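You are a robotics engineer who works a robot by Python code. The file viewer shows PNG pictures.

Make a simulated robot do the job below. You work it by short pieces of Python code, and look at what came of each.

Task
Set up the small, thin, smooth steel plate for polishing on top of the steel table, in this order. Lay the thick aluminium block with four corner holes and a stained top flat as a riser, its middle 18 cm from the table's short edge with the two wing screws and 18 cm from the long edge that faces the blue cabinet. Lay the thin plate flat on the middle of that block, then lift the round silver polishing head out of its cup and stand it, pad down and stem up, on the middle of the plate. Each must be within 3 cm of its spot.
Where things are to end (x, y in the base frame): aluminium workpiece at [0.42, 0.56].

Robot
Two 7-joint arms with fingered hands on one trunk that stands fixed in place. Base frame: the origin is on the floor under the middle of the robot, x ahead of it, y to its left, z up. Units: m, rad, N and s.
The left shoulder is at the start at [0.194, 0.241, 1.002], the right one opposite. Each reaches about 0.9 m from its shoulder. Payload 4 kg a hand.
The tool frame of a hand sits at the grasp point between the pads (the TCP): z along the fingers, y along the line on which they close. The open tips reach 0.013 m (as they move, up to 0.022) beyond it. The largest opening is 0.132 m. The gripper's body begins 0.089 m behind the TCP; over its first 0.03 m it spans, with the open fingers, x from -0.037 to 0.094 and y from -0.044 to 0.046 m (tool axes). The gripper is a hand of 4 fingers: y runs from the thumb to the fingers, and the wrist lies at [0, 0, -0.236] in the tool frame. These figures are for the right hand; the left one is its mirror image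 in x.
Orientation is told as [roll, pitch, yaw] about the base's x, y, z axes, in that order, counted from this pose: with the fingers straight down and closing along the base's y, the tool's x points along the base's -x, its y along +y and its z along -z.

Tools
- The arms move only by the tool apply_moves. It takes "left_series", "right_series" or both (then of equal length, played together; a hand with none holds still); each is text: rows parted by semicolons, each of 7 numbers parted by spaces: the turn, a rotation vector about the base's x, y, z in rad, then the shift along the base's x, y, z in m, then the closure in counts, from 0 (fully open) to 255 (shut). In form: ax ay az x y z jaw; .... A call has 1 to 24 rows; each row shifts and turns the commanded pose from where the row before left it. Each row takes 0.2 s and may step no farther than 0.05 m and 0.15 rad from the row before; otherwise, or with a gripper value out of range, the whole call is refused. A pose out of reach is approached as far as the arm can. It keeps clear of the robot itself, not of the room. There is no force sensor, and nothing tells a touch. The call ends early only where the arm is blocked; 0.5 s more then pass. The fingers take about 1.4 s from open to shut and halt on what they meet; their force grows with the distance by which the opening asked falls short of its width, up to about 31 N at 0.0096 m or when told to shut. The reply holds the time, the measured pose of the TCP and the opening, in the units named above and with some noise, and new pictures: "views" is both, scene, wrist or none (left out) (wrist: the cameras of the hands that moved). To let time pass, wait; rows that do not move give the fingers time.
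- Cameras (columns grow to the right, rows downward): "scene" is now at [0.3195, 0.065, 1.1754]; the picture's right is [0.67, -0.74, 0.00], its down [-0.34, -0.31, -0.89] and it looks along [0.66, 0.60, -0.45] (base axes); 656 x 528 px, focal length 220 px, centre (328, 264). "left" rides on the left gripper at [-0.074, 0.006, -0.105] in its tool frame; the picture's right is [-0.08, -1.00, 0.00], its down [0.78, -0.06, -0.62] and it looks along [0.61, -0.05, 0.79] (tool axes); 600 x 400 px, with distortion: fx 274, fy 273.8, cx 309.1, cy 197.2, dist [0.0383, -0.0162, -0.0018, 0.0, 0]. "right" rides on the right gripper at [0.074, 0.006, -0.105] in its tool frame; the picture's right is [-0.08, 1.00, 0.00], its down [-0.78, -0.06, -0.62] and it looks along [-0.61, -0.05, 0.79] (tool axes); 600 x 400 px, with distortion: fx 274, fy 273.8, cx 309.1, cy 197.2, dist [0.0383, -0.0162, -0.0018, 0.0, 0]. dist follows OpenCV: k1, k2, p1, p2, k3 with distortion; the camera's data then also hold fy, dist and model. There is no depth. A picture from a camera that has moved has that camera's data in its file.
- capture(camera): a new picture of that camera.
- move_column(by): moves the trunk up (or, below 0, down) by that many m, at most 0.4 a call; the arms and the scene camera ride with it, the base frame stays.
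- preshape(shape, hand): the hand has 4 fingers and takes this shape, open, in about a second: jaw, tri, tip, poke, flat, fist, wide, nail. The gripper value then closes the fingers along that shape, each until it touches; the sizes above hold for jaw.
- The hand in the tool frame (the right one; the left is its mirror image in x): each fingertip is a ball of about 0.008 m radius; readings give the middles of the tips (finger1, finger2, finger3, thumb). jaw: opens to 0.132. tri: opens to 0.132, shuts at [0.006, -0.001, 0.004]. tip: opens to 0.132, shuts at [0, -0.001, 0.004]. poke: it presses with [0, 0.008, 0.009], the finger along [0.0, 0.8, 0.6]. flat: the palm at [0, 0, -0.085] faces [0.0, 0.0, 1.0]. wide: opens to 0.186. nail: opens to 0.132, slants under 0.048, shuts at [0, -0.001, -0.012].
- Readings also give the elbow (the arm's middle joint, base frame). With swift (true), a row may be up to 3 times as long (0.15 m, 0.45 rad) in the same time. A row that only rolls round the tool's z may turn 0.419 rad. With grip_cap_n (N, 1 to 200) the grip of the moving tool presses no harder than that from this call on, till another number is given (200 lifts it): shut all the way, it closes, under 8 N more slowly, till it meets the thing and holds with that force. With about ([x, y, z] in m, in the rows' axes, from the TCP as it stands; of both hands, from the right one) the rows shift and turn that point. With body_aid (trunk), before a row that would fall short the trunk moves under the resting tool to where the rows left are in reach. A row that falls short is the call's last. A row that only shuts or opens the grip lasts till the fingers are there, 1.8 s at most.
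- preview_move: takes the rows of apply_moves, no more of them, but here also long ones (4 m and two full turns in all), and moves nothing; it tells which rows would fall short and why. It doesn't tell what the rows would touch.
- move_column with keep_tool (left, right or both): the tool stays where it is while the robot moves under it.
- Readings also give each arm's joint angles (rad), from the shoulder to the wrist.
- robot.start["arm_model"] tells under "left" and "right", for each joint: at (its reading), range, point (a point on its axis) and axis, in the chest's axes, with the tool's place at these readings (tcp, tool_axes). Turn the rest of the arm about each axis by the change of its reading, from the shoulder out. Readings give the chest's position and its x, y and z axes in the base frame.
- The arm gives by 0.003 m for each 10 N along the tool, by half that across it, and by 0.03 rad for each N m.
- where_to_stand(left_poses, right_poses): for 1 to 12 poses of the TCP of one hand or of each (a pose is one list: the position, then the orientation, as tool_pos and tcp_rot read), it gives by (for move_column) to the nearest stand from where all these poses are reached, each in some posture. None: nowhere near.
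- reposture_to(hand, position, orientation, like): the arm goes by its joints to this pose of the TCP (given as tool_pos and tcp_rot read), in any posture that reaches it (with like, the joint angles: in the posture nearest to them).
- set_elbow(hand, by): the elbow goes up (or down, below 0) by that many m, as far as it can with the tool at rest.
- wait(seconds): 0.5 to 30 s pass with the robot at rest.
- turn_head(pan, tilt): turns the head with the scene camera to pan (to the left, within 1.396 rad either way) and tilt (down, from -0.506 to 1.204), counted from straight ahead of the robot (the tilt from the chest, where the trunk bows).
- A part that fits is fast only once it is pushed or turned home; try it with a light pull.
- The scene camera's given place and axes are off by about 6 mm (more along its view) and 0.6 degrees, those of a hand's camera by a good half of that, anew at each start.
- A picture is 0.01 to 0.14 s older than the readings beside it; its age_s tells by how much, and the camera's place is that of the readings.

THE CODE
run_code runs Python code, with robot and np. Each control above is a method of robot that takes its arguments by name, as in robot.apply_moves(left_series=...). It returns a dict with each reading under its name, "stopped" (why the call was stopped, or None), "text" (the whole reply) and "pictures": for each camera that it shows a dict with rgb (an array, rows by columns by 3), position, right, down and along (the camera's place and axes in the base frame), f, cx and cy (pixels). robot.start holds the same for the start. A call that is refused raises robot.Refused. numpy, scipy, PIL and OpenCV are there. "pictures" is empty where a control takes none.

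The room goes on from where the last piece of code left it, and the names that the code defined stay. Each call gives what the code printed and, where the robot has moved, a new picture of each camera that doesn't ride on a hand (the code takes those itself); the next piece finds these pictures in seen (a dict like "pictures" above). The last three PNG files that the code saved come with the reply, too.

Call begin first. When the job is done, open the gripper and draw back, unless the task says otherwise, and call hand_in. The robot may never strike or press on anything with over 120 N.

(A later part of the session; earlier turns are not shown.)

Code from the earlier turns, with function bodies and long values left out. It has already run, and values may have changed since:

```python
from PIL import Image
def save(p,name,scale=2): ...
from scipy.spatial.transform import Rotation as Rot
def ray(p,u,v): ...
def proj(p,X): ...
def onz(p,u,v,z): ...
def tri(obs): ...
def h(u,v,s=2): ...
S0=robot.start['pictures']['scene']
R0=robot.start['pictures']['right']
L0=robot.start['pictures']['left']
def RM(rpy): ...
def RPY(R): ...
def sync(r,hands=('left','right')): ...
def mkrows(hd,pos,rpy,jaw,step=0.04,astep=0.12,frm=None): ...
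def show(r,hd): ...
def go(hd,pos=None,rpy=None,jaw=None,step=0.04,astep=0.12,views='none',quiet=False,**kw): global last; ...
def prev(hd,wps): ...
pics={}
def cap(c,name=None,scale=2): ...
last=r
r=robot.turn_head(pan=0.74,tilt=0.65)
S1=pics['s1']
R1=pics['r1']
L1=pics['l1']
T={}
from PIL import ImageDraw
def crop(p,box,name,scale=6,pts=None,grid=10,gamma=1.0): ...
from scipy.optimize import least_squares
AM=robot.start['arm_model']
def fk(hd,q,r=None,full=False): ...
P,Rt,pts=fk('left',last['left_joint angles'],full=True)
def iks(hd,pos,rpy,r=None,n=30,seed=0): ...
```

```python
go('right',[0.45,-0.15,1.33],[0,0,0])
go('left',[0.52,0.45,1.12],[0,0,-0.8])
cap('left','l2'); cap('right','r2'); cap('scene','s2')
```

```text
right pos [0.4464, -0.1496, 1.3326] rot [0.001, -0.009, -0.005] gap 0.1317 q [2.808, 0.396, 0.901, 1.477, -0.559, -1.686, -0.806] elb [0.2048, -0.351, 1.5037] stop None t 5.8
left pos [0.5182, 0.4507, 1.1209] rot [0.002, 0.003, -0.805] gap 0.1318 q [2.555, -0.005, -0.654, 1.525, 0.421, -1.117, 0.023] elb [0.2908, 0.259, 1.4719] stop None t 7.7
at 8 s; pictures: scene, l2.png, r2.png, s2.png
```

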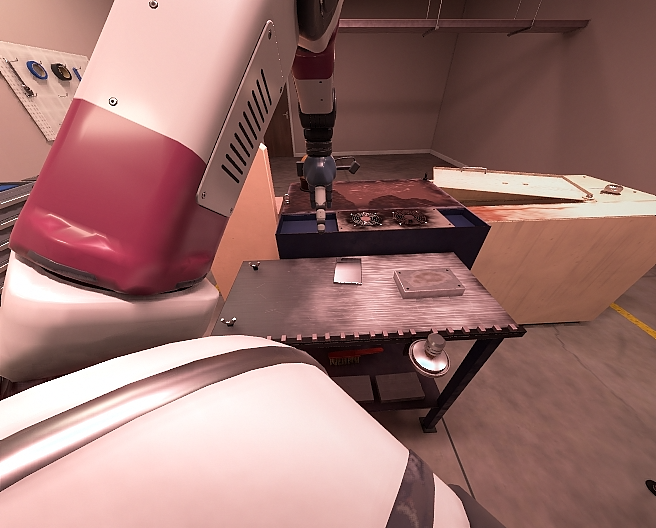

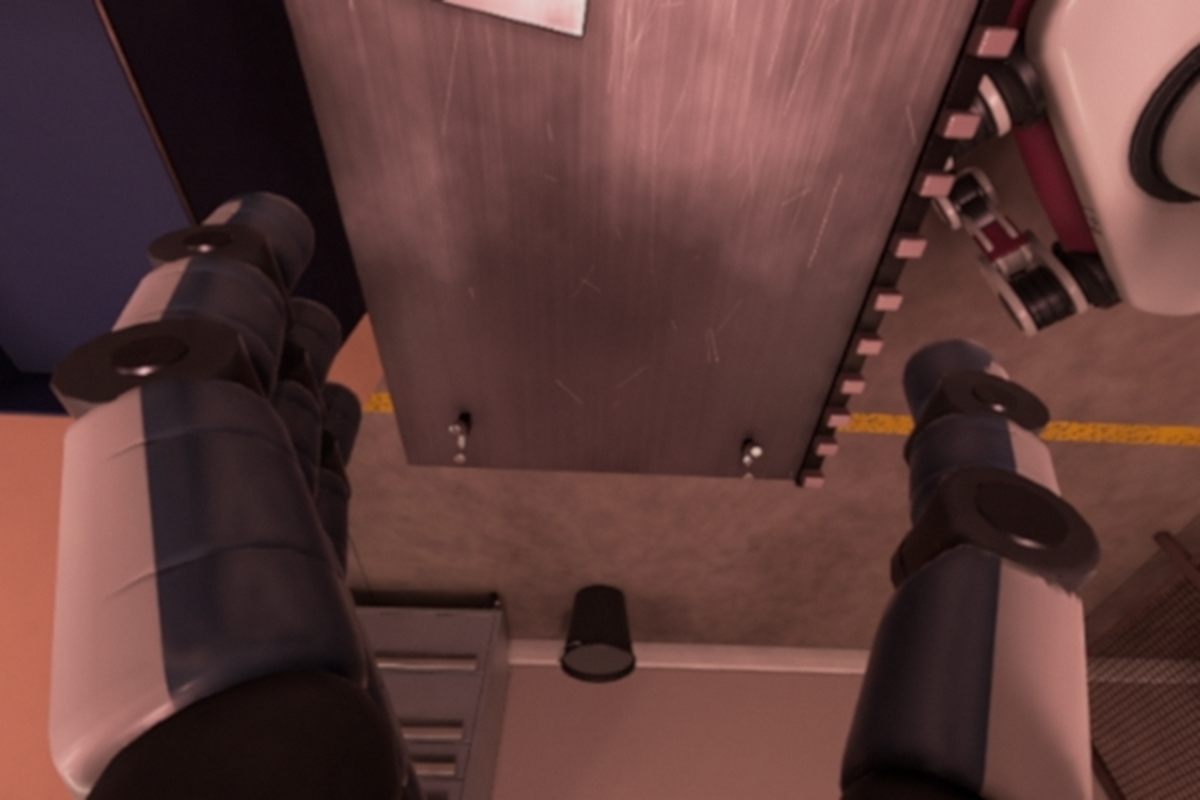

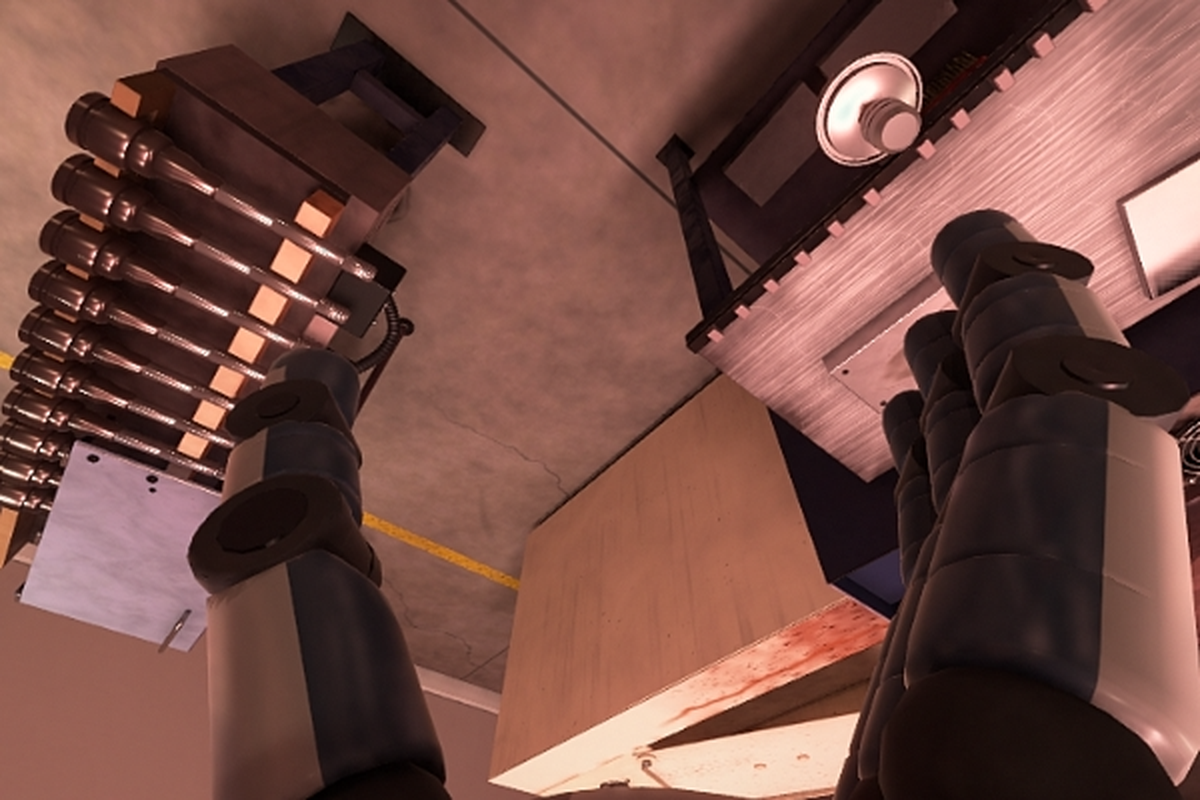

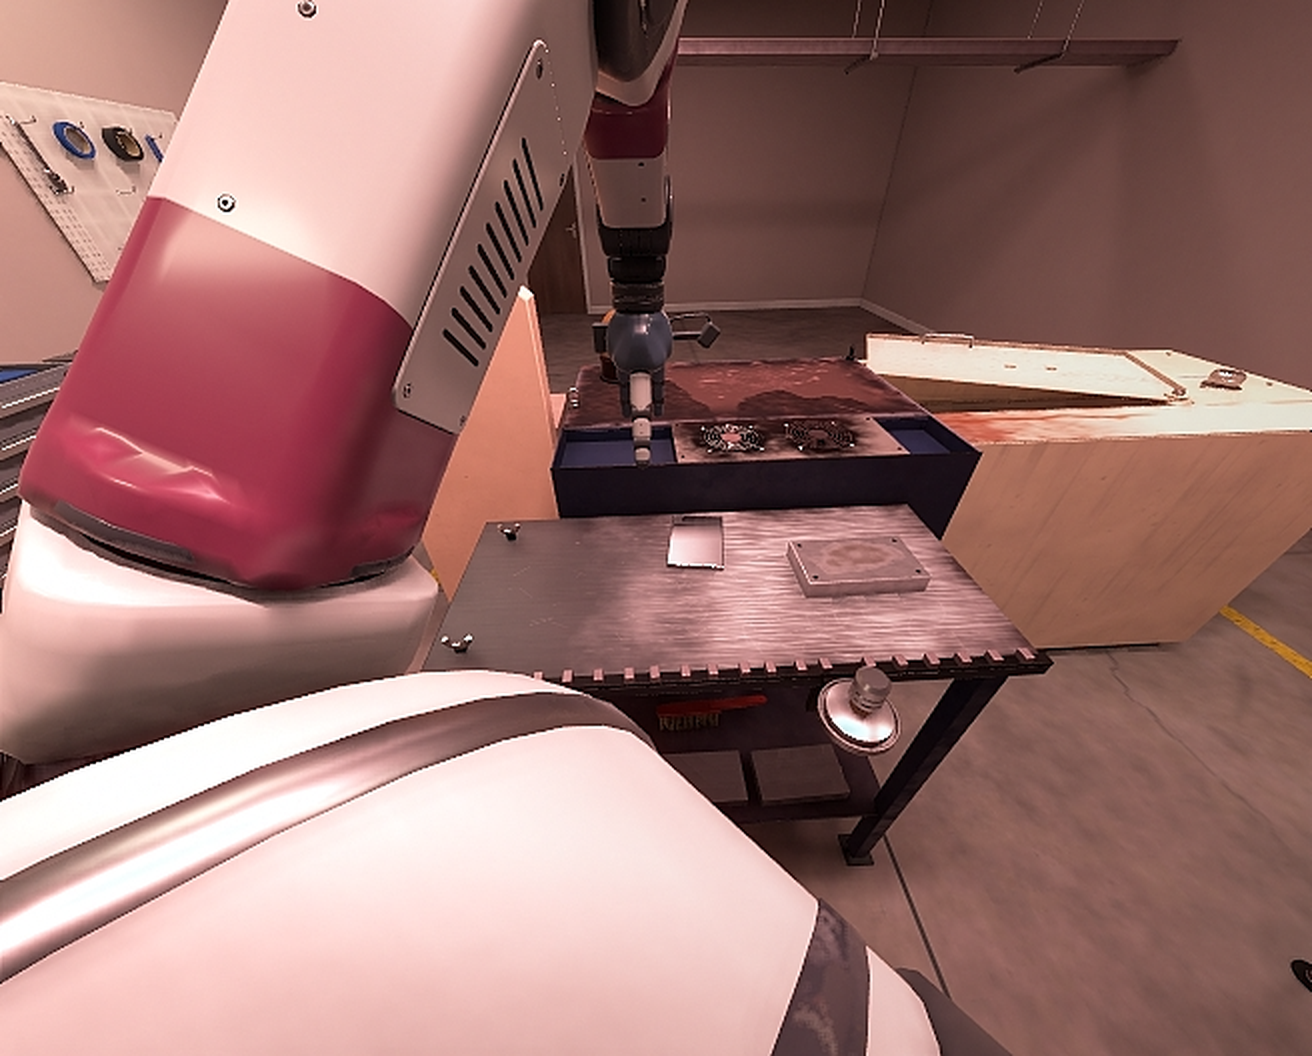

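```python
r=robot.move_column(by=-0.11,keep_tool='left'); last=r; sync(r); show(r,'left'); show(r,'right'); print(r['chest position'],r['chest axes'])
prev('left',[([0.66,0.33,1.08],None),([0.74,0.16,1.06],None),([0.753,0.188,1.0],None),([0.753,0.188,0.875],None),([0.753,0.188,0.96],None),([0.42,0.56,0.96],None),([0.42,0.56,0.875],None)])
```

```text
left pos [0.5165, 0.4498, 1.1225] rot [0.006, 0.0, -0.804] gap 0.1318 q [2.967, -0.141, -0.862, 1.56, 0.456, -1.368, -0.105] elb [0.3032, 0.2144, 1.3951] stop None t 9.9
right pos [0.4453, -0.1505, 1.225] rot [-0.001, -0.004, -0.005] gap 0.1317 q [2.969, 0.571, 1.23, 1.665, -0.66, -1.798, -0.524] elb [0.2757, -0.4022, 1.3661] stop None t 9.9
[0.1068, -0.0003, 1.1048] [[0.954, 0.0, -0.2997], [0.0, 1.0, -0.0002], [0.2997, 0.0002, 0.954]]
every row is in reach
left fingertips at the last pose, as now bent (base frame): [[0.491, 0.595, 0.868], [0.475, 0.612, 0.868], [0.459, 0.628, 0.868], [0.367, 0.507, 0.87]]
at 10 s; pictures: scene
```

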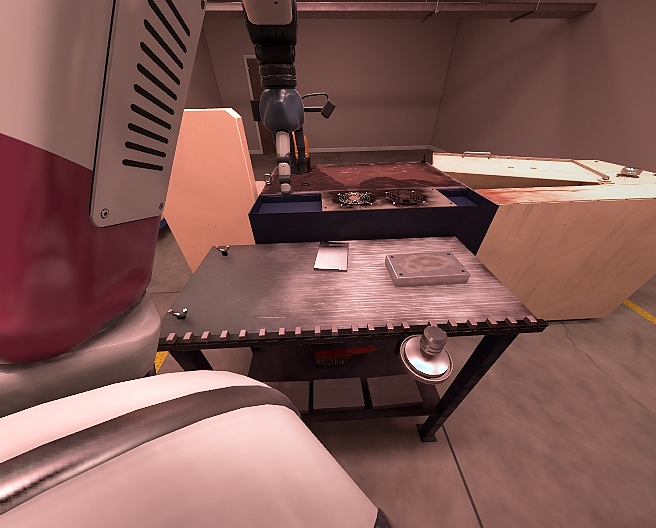

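```python
cap('scene','s3')
go('left',[0.66,0.36,1.04],[0,0,-0.8]); cap('left','l3')
go('left',[0.72,0.20,1.04],[0,0,-0.8]); cap('left','l4')
go('left',[0.77,0.15,1.01],[0,0,-0.8]); cap('left','l5')
```

```text
left pos [0.6618, 0.3611, 1.0379] rot [-0.01, 0.002, -0.802] gap 0.1318 q [2.618, -0.197, -0.761, 1.222, 0.663, -1.388, 0.154] elb [0.3947, 0.1949, 1.3092] stop None t 11.4
left pos [0.72, 0.1987, 1.0398] rot [-0.005, -0.002, -0.801] gap 0.1318 q [2.531, -0.288, -0.508, 0.895, 0.574, -1.468, 0.579] elb [0.4059, 0.1573, 1.2835] stop None t 13.6
left pos [0.7664, 0.1517, 1.0115] rot [-0.004, 0.0, -0.801] gap 0.1318 q [2.169, -0.171, -0.536, 0.154, 0.571, -1.733, 0.862] elb [0.4607, 0.1961, 1.1742] stop None t 14.7
at 15 s; pictures: scene, l3.png, l4.png, l5.png
```

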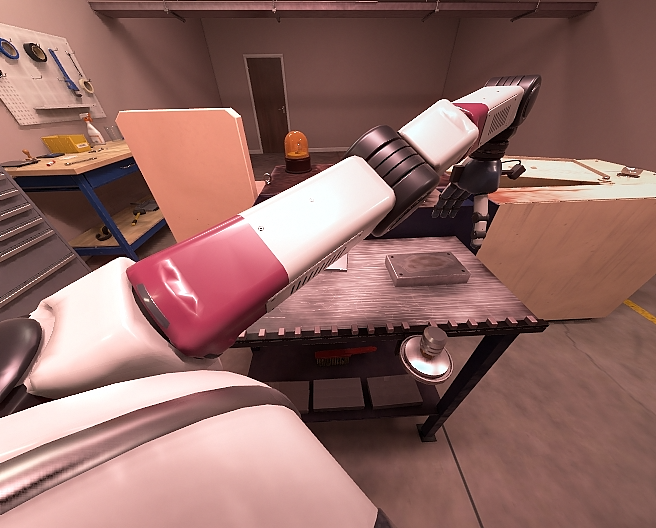

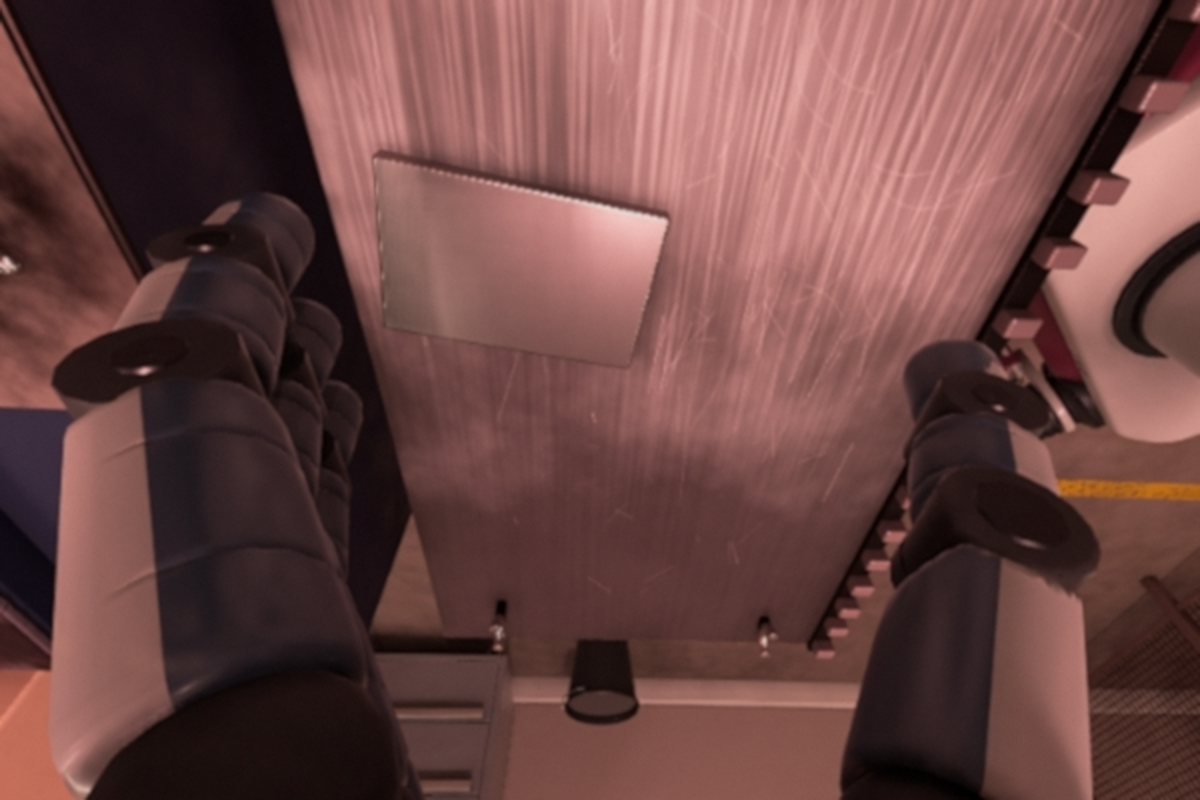

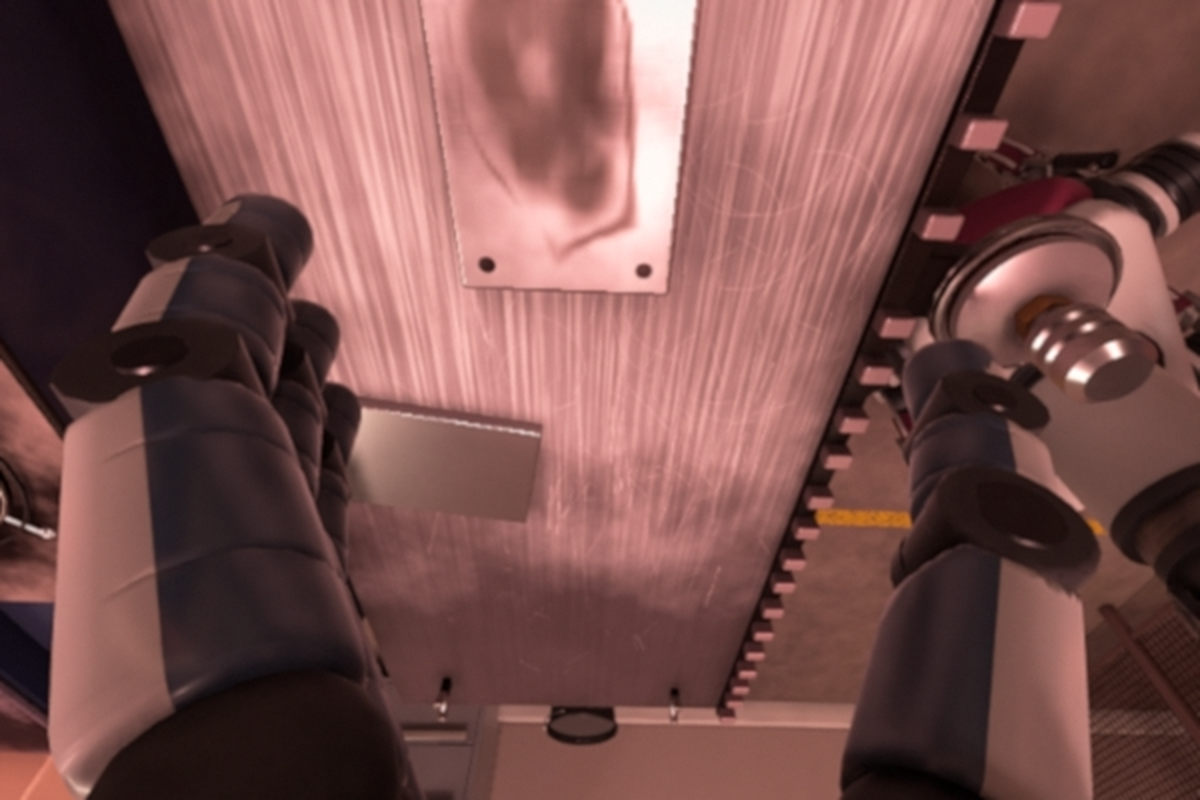

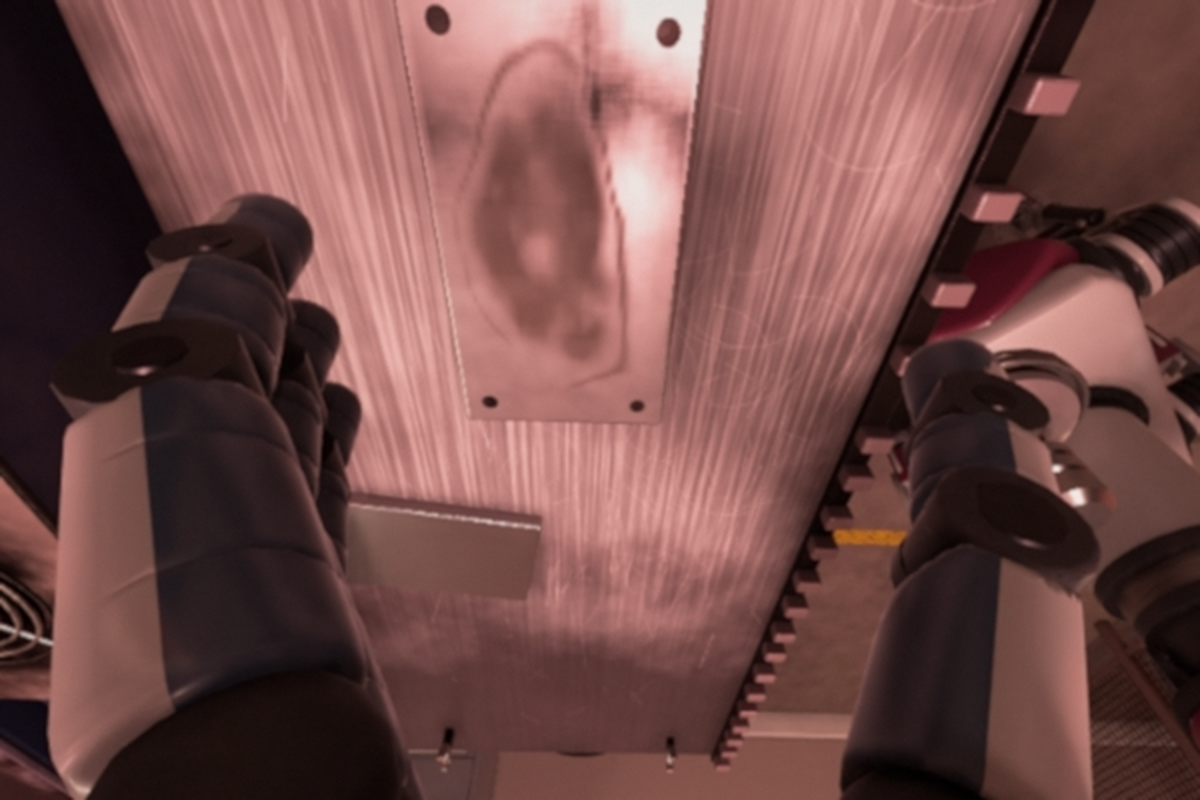

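```python
pics.update(s0=S0,r0=R0,l0=L0)
def dark(p,u,v,rad=3):
    g=p['rgb'].astype(float).mean(2); 
    for _ in range(3):
        x,y=int(round(u)),int(round(v)); w=g[y-rad:y+rad+1,x-rad:x+rad+1]
        t=np.clip(np.median(np.r_[w[0],w[-1],w[:,0],w[:,-1]])-w,0,None); t=np.clip(t-0.3*t.max(),0,None)
        yy,xx=np.mgrid[y-rad:y+rad+1,x-rad:x+rad+1]; u,v=(t*xx).sum()/t.sum(),(t*yy).sum()/t.sum()
    return u,v
O={}
def add(n,lst,refine=False):
    for k,u,v in lst:
        a=h(u,v)
        if refine:
            b=dark(pics[k],*a,rad=(8 if k=='l5' and v<100 else 6 if k[0]=='l' else 3))
            if np.hypot(b[0]-a[0],b[1]-a[1])<1.5: a=b
            else: print('no refine',n,k,a,b)
        O.setdefault(n,[]).append((k,*a))
add('h1',[('s0',777,610),('r0',846,392),('s1',811,577),('r1',785,285),('l4',644,270),('l5',637,406)],True)
add('h2',[('s0',933,602),('r0',700,497),('s1',919,573),('r1',679,379),('r2',846,372),('l5',668,32)],True)
add('h3',[('s0',894,563),('r0',755,532),('s1',896,542),('r1',723,410),('l5',438,19)],True)
add('h4',[('s0',757,571),('s1',799,545),('r1',829,324),('l4',487,264),('l5',489,402)],True)
add('bNL',[('l4',667,293),('l5',660,423),('r1',785,267),('r0',850,372)])
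add('bFL',[('l4',465,287),('l5',471,419),('r1',846,321)])
add('tFR',[('s0',905,527),('r0',762,601),('s1',907,505),('r1',733,487),('r2',868,482)])
add('tFL',[('s1',486,522),('l1',264,18),('l0',82,52),('l2',409,464),('l3',445,638)])
add('tNL',[('l2',795,479),('l3',808,643),('l4',716,706),('l5',712,754),('l1',577,324),('l0',565,442)])
add('stem',[('s0',872,782),('r0',675.5,233),('s1',873,680),('r1',655,144),('l4',1120,367),('r2',900,130)])
add('pNL',[('s0',565,595),('s1',667,565),('r1',1016,153),('l2',583,36),('l3',629,366),('l4',525,521),('l5',527,598)])
add('pNR',[('s0',646,598),('s1',723,567),('r1',918,217),('r2',1122,203),('l3',668,218),('l4',541,435),('l5',540,527)])
add('pFL',[('s0',594,540),('s1',673,517),('l3',385,326)])
add('pFR',[('s0',658,541),('s1',723,518),('l3',374,157),('r2',1153,298)])
def corr(p,d,e=None):
    Rm=np.stack([p['right'],p['down'],p['along']],1); U,_,V=np.linalg.svd(Rm); Rm=U@V
    if e is not None: d=d+e
    R2=Rm@Rot.from_rotvec(d[3:]).as_matrix(); q=dict(p)
    q['position']=p['position']+Rm@d[:3]; q['right'],q['down'],q['along']=R2.T; return q
def BA(O,groups=()):
    names=list(O); ks=sorted({o[0] for n in names for o in O[n]})
    X0=np.array([tri([(pics[k],u,v) for k,u,v in O[n]])[0] for n in names])
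    sig={'s':np.r_[.005,.005,.008,[.008]*3],'l':np.r_[.003,.003,.005,[.005]*3],'r':np.r_[.003,.003,.005,[.005]*3]}
    se=np.r_[[.0008]*3,[.002]*3]
    def unpack(x):
        C={c:x[6*i:6*i+6] for i,c in enumerate('slr')}; E=dict(zip(ks,x[18:18+6*len(ks)].reshape(-1,6))); return C,E,x[18+6*len(ks):].reshape(-1,3)
    def f(x):
        C,E,X=unpack(x); res=[C[c]/sig[c] for c in 'slr']+[E[k]/se for k in ks]
        P={k:corr(pics[k],C[k[0]],E[k]) for k in ks}
        for n,Xi in zip(names,X):
            for k,u,v in O[n]: res.append((proj(P[k],Xi)[0]-[u,v])/0.6)
        for g in groups:
            z=X[[names.index(n) for n in g],2]; res.append((z-z.mean())/0.0003)
        return np.concatenate(res)
    s=least_squares(f,np.r_[np.zeros(18+6*len(ks)),X0.ravel()],loss='soft_l1',f_scale=2,x_scale=0.003)
    C,E,X=unpack(s.x)
    for n,Xi in zip(names,X): print(n,Xi,[(k,np.round(proj(corr(pics[k],C[k[0]],E[k]),Xi)[0]-[u,v],1).tolist()) for k,u,v in O[n] if np.abs(proj(corr(pics[k],C[k[0]],E[k]),Xi)[0]-[u,v]).max()>1])
    print(C,s.cost); return C,E,dict(zip(names,X))
C,E,X=BA(O,[['h1','h2','h3','h4','bNL','bFL'],['tFR','tFL','tNL'],['pNL','pNR','pFL','pFR']])
```

```text
no refine h1 s1 (405.25, 288.25) (np.float64(407.36966824644554), np.float64(288.40965639810423))
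h1 [0.6751 0.2242 0.8841] [('s1', [1.7, 0.2])]
h2 [0.7963 0.1055 0.8842] []
h3 [0.8525 0.163  0.8841] []
h4 [0.7307 0.2811 0.8841] []
bNL [0.6563 0.2232 0.8839] []
bFL [0.7297 0.2991 0.884 ] []
tFR [1.0468 0.1947 0.8462] []
tFL [0.4258 0.8128 0.8462] []
tNL [0.1532 0.5457 0.8461] []
stem [0.5077 0.0801 0.9356] [('l4', [-0.6, 1.1])]
pNL [0.5627 0.441  0.8595] []
pNR [0.6202 0.363  0.8598] []
pFL [0.6814 0.5278 0.8595] [('s0', [-0.0, -1.0])]
pFR [0.7383 0.4503 0.8596] []
{'s': array([ 0.001 ,  0.0041,  0.0001, -0.002 , -0.0093,  0.0126]), 'l': array([-0.003 ,  0.0018,  0.    , -0.0009,  0.0006,  0.0083]), 'r': array([-0.0035,  0.0009, -0.0006,  0.0019,  0.0054, -0.0008])} 34.76514446934635
at 15 s; pictures: none, as the robot has not moved
```

```python
def cp(k): return corr(pics[k],C[k[0]],E.get(k))
def col(P,zs): return [np.r_[P[:2],z] for z in zs]
crop(cp('l5'),(160,235,290,310),'a.png',9,pts=col(X['pNR'],[.8595,.85,.84]))
crop(cp('s0'),(360,265,490,335),'b.png',9,pts=col(X['bNL'],[.884,.85,.84])+col(X['bFL'],[.884,.85,.84]))
crop(cp('r0'),(325,165,455,280),'c.png',8,pts=col(X['bNL'],[.884,.85,.84]))
e1=X['tFR']-X['tFL'];e1/=np.linalg.norm(e1); e2=X['tNL']-X['tFL'];e2/=np.linalg.norm(e2)
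print(e1,e2,e1@e2,X['tFL']+0.18*e1+0.18*e2)
bc=np.mean([X['h%d'%i] for i in (1,2,3,4)],0); print('block c',bc)
bl=(X['h2']-X['h1']+X['h3']-X['h4'])/2; print(bl,np.linalg.norm(bl),np.arctan2(bl[1],bl[0]), np.linalg.norm(X['bNL']-X['bFL']), 2*(bc-X['bNL'])@bl/np.linalg.norm(bl))
pc=np.mean([X[k] for k in('pNL','pNR','pFL','pFR')],0); pl=(X['pFL']-X['pNL']+X['pFR']-X['pNR'])/2; ps=(X['pFL']-X['pFR']+X['pNL']-X['pNR'])/2
print('plate',pc,np.linalg.norm(pl),np.linalg.norm(ps),np.arctan2(pl[1],pl[0]),np.arctan2(ps[1],ps[0])-np.pi/2)
```

```text
[ 0.7088 -0.7055 -0.    ] [-0.7143 -0.6999 -0.0002] -0.01249874384347536 [0.4248 0.5599 0.8462]
block c [0.7637 0.1934 0.8841]
[ 0.1215 -0.1184  0.    ] 0.16964643622059958 -0.772341823973271 0.10560285600263965 0.19535702212411668
plate [0.6507 0.4455 0.8596] 0.146976395500182 0.0965320414621208 0.6339816673331794 0.6342359531922259
at 15 s; pictures: a.png, b.png, c.png
```

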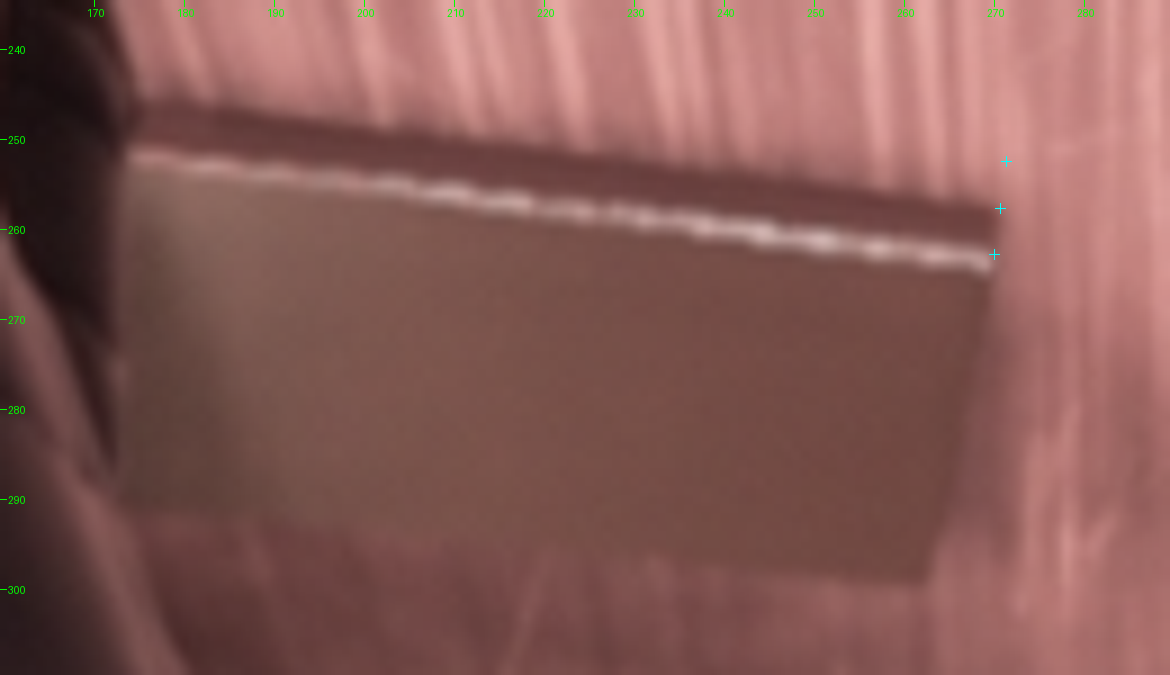

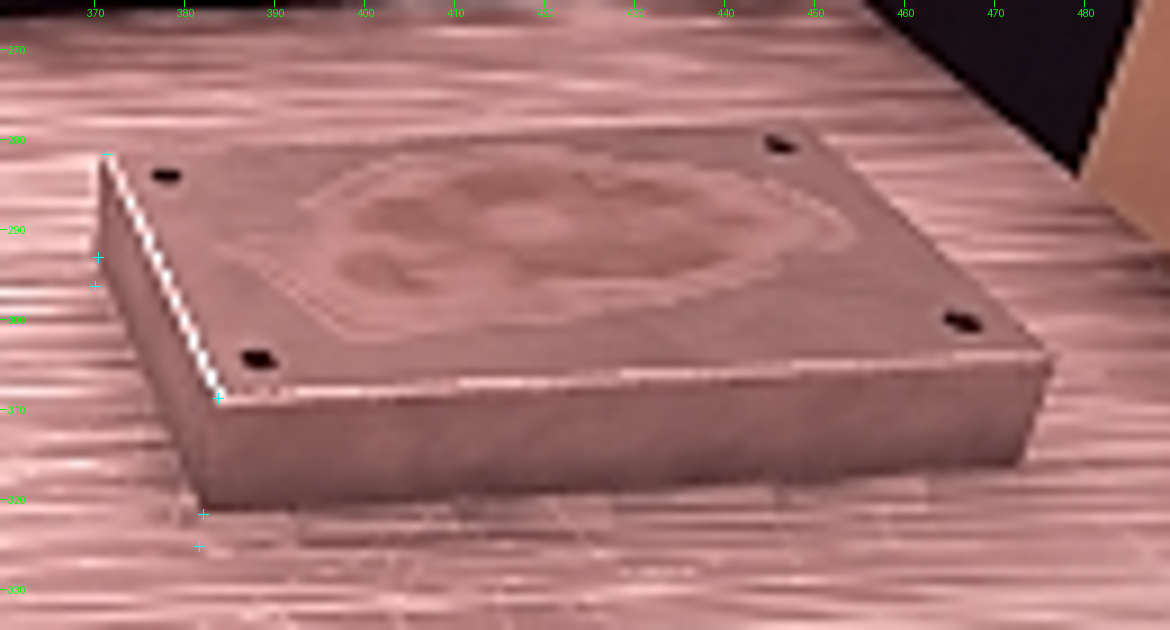

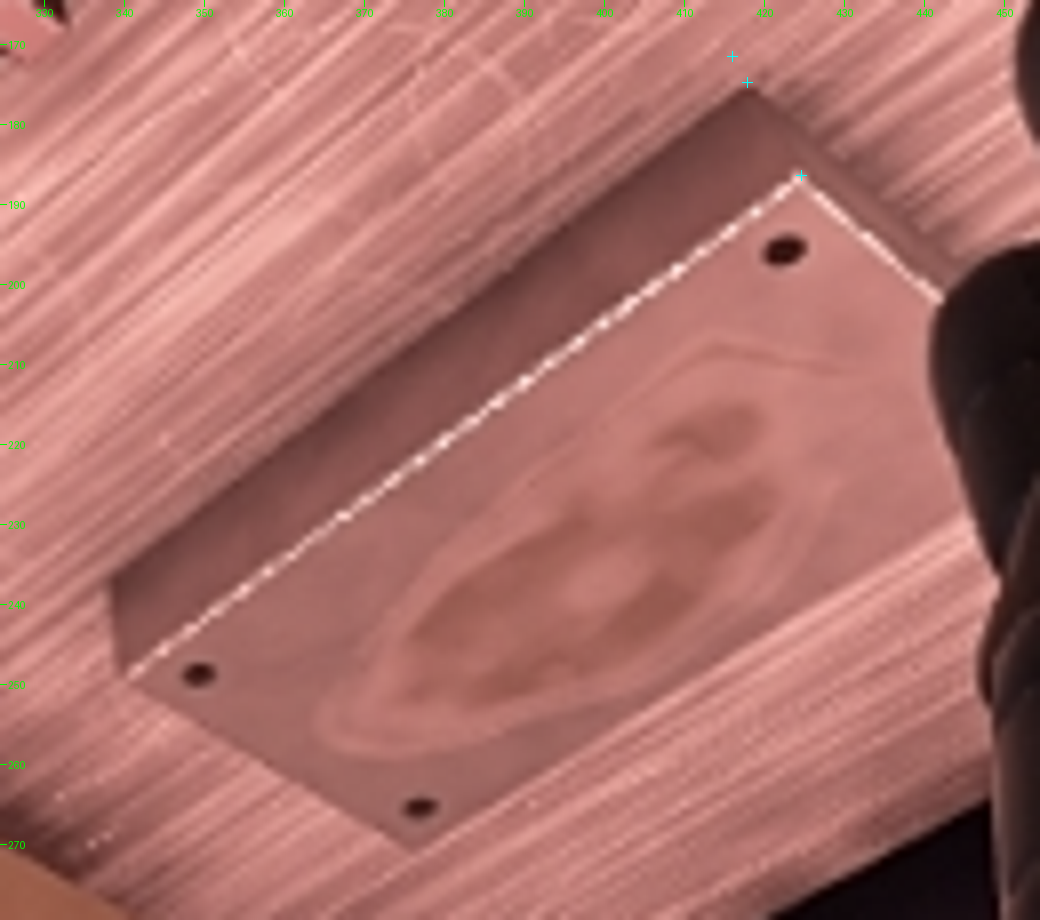

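```python
go('left',[0.7637,0.1934,0.98],[0,0,-0.772])
for j in (20,40,60,80,110,150,190,0):
    r=go('left',jaw=j,quiet=True); print(j,r['left_finger_gap'],r['left_fingertips'])
cap('left','l6')
```

```text
left pos [0.7611, 0.1975, 0.9813] rot [-0.008, -0.003, -0.771] gap 0.1318 q [2.327, -0.208, -0.473, 0.62, 0.524, -1.478, 0.707] elb [0.4446, 0.1846, 1.221] stop None t 16.5
20 0.1183 [[-0.0229, 0.0681, 0.0063], [-0.0006, 0.068, 0.0055], [0.0232, 0.0687, 0.0056], [0.0002, -0.0679, 0.0051]]
40 0.1116 [[-0.0232, 0.0642, 0.0046], [-0.0001, 0.0641, 0.0054], [0.0224, 0.064, 0.0052], [-0.0005, -0.0647, 0.0049]]
60 0.0981 [[-0.0232, 0.0568, 0.0048], [-0.001, 0.0564, 0.0045], [0.0231, 0.0563, 0.0043], [-0.0002, -0.0584, 0.004]]
80 0.0872 [[-0.0227, 0.0527, 0.005], [0.0003, 0.0523, 0.0044], [0.0229, 0.0528, 0.0049], [-0.0003, -0.0537, 0.0038]]
110 0.0732 [[-0.0224, 0.0446, 0.0045], [-0.0006, 0.045, 0.0048], [0.0232, 0.0457, 0.0052], [0.0001, -0.0459, 0.0044]]
150 0.0527 [[-0.0234, 0.0339, 0.0053], [0.0004, 0.034, 0.0049], [0.023, 0.0346, 0.0052], [0.0001, -0.0363, 0.0044]]
190 0.034 [[-0.0228, 0.0247, 0.0052], [-0.0001, 0.0249, 0.0045], [0.0229, 0.0248, 0.0054], [-0.0004, -0.0246, 0.003]]
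0 0.1319 [[-0.0229, 0.0725, 0.0055], [0.0001, 0.073, 0.0044], [0.0232, 0.0735, 0.0046], [0.0, -0.0759, 0.0036]]
at 27 s; pictures: scene, l6.png
```

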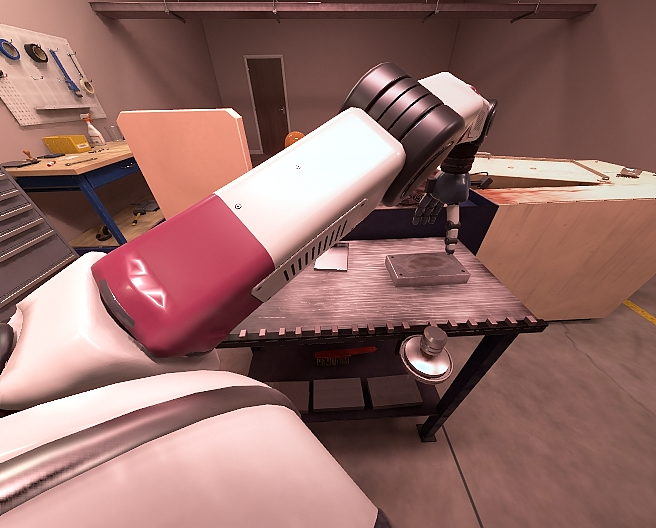

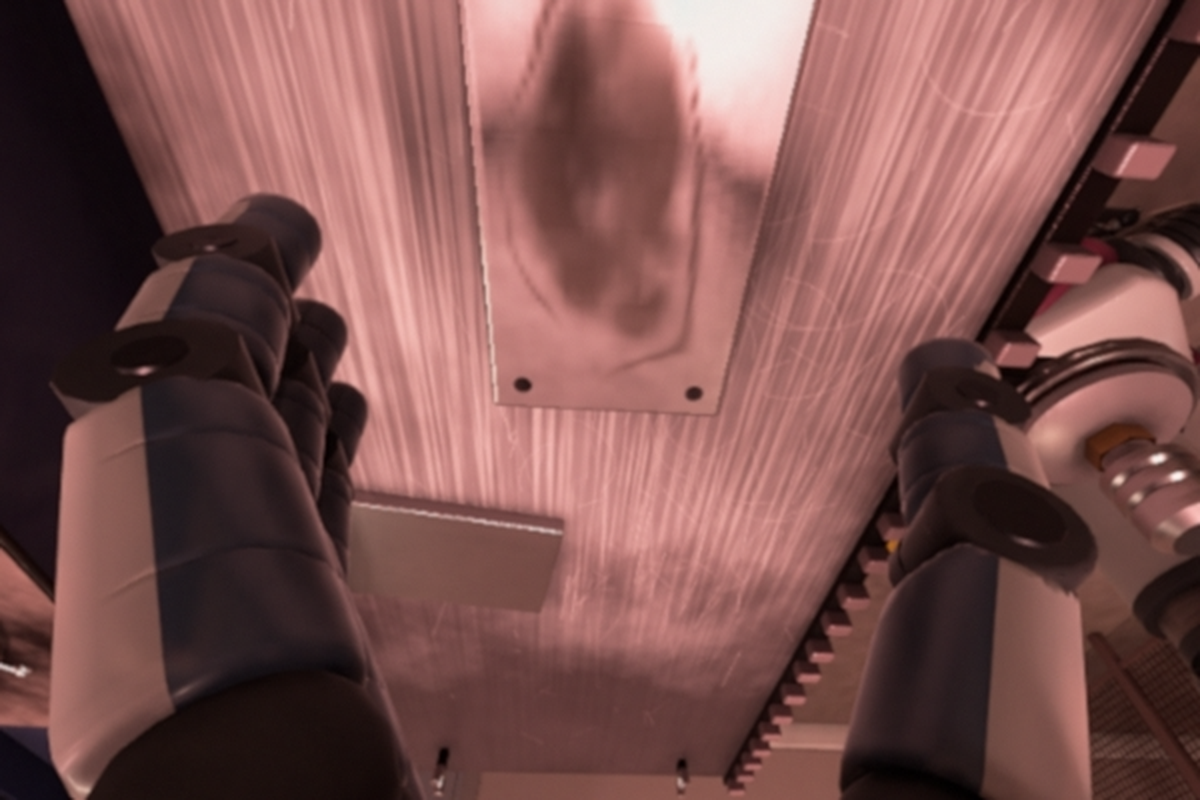

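```python
r=go('left',[0.7637,0.1934,0.91],[0,0,-0.772],step=0.02)
r=robot.wait(seconds=0.5); show(r,'left'); last=r
p=cap('left','l7')
q=cp('l7')
for u,v in [(0,0)]: pass
crop(q,(0,0,600,400),'a.png',2,pts=[X[k] for k in ('h1','h4','bNL','bFL','pNR','pNL')]+[bc],grid=50)
```

```text
left pos [0.7608, 0.1954, 0.9117] rot [-0.008, -0.003, -0.771] gap 0.1319 q [2.272, -0.23, -0.449, 0.74, 0.529, -1.314, 0.675] elb [0.4492, 0.1741, 1.202] stop None t 28.3
left pos [0.7609, 0.1955, 0.9117] rot [-0.008, -0.003, -0.771] gap 0.1319 q [2.272, -0.23, -0.449, 0.74, 0.529, -1.314, 0.675] elb [0.4492, 0.1741, 1.202] stop None t 28.8
at 29 s; pictures: scene, l7.png, a.png
```

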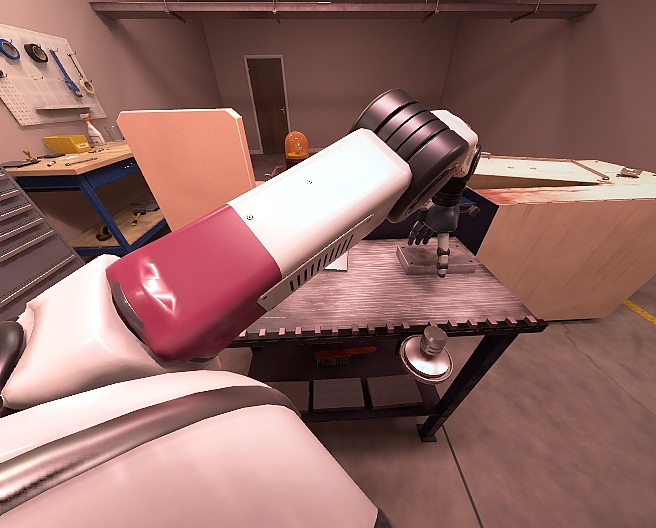

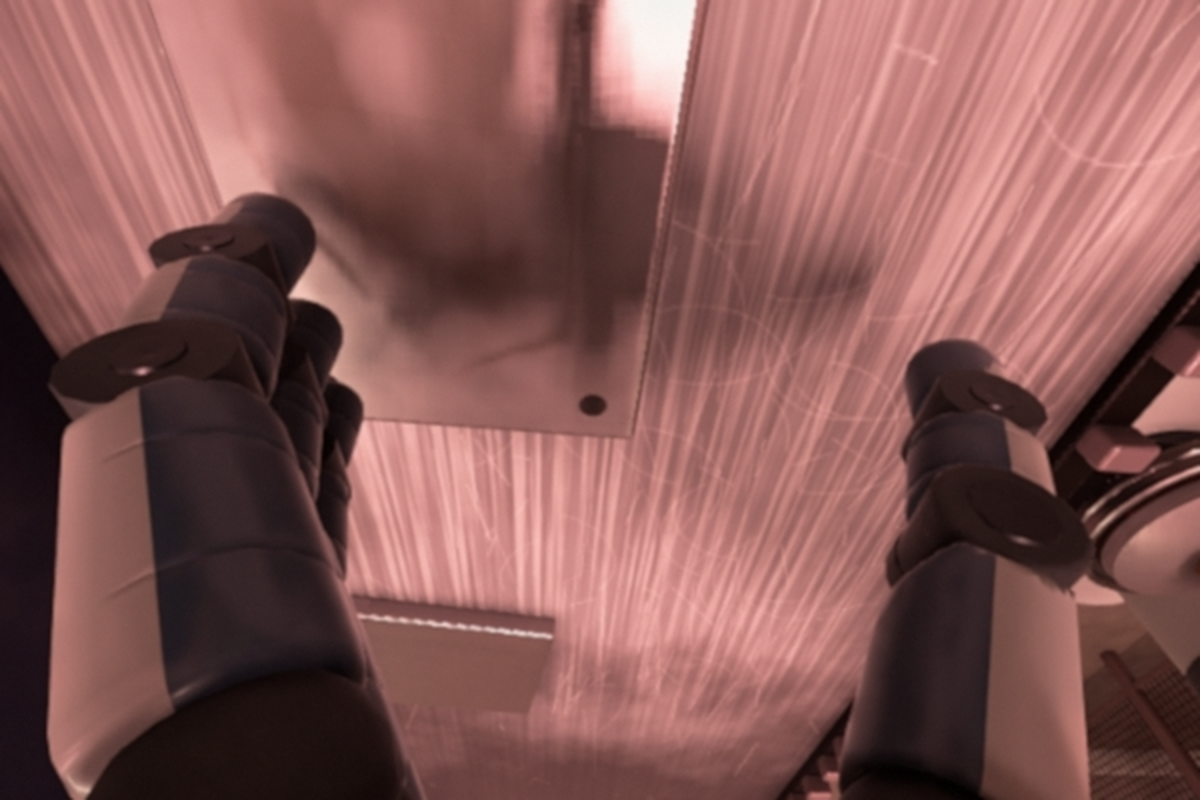

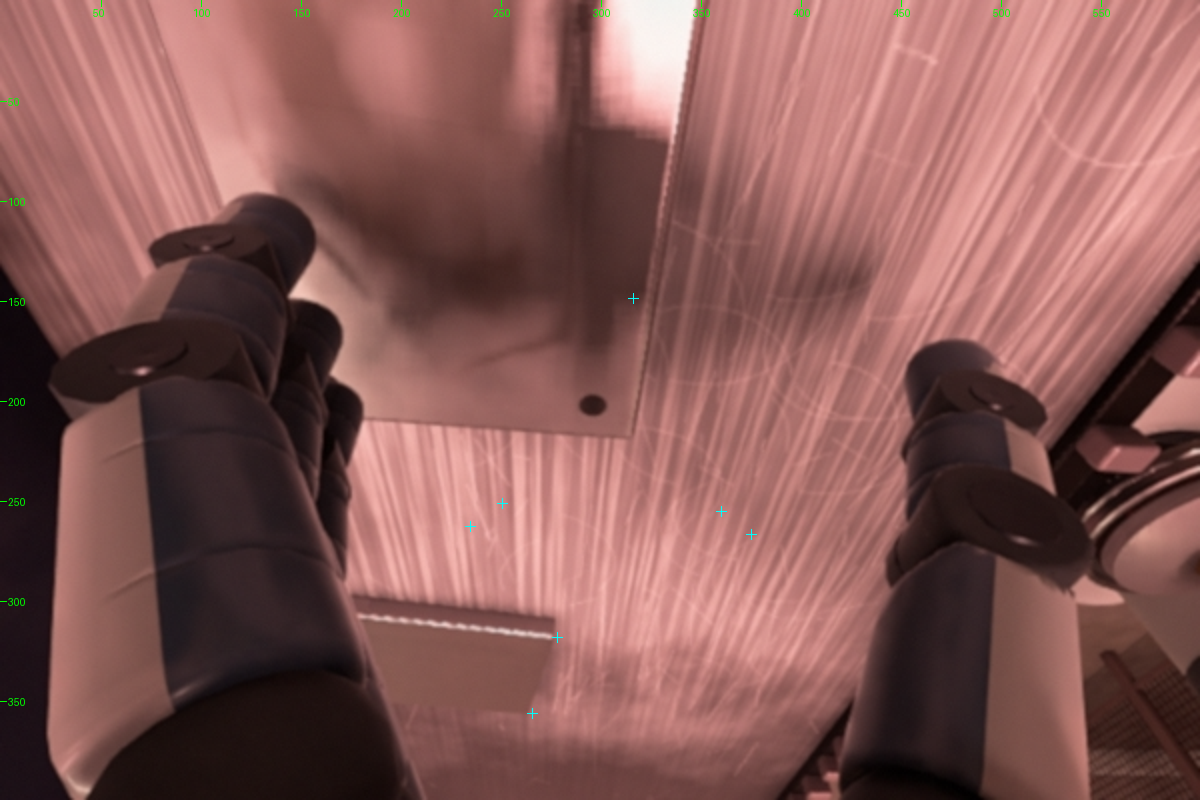

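```python
cap('scene','s7')
print('h1 now',onz(cp('l7'),*h(592,405),0.8841),'was',X['h1'],' corner',onz(cp('l7'),*h(631,437),0.8841),X['bNL'])
go('left',[0.7637,0.1934,0.98],[0,0,-0.772],step=0.02)
go('left',[0.765,0.17,1.01],[0,0,-0.772],step=0.02)
cap('left','l8'); cap('scene','s8'); cap('right','r8')
```

```text
h1 now [0.7433 0.2264 0.8841] was [0.6751 0.2242 0.8841]  corner [0.7251 0.2257 0.8841] [0.6563 0.2232 0.8839]
left pos [0.7618, 0.1978, 0.9818] rot [-0.008, -0.003, -0.771] gap 0.1319 q [2.33, -0.201, -0.452, 0.623, 0.501, -1.473, 0.71] elb [0.4441, 0.1882, 1.2231] stop None t 30.0
left pos [0.7627, 0.1727, 1.0114] rot [-0.006, -0.003, -0.771] gap 0.1319 q [2.313, -0.202, -0.449, 0.471, 0.497, -1.587, 0.787] elb [0.4456, 0.1837, 1.2169] stop None t 30.8
at 31 s; pictures: scene, l8.png, s8.png, r8.png
```

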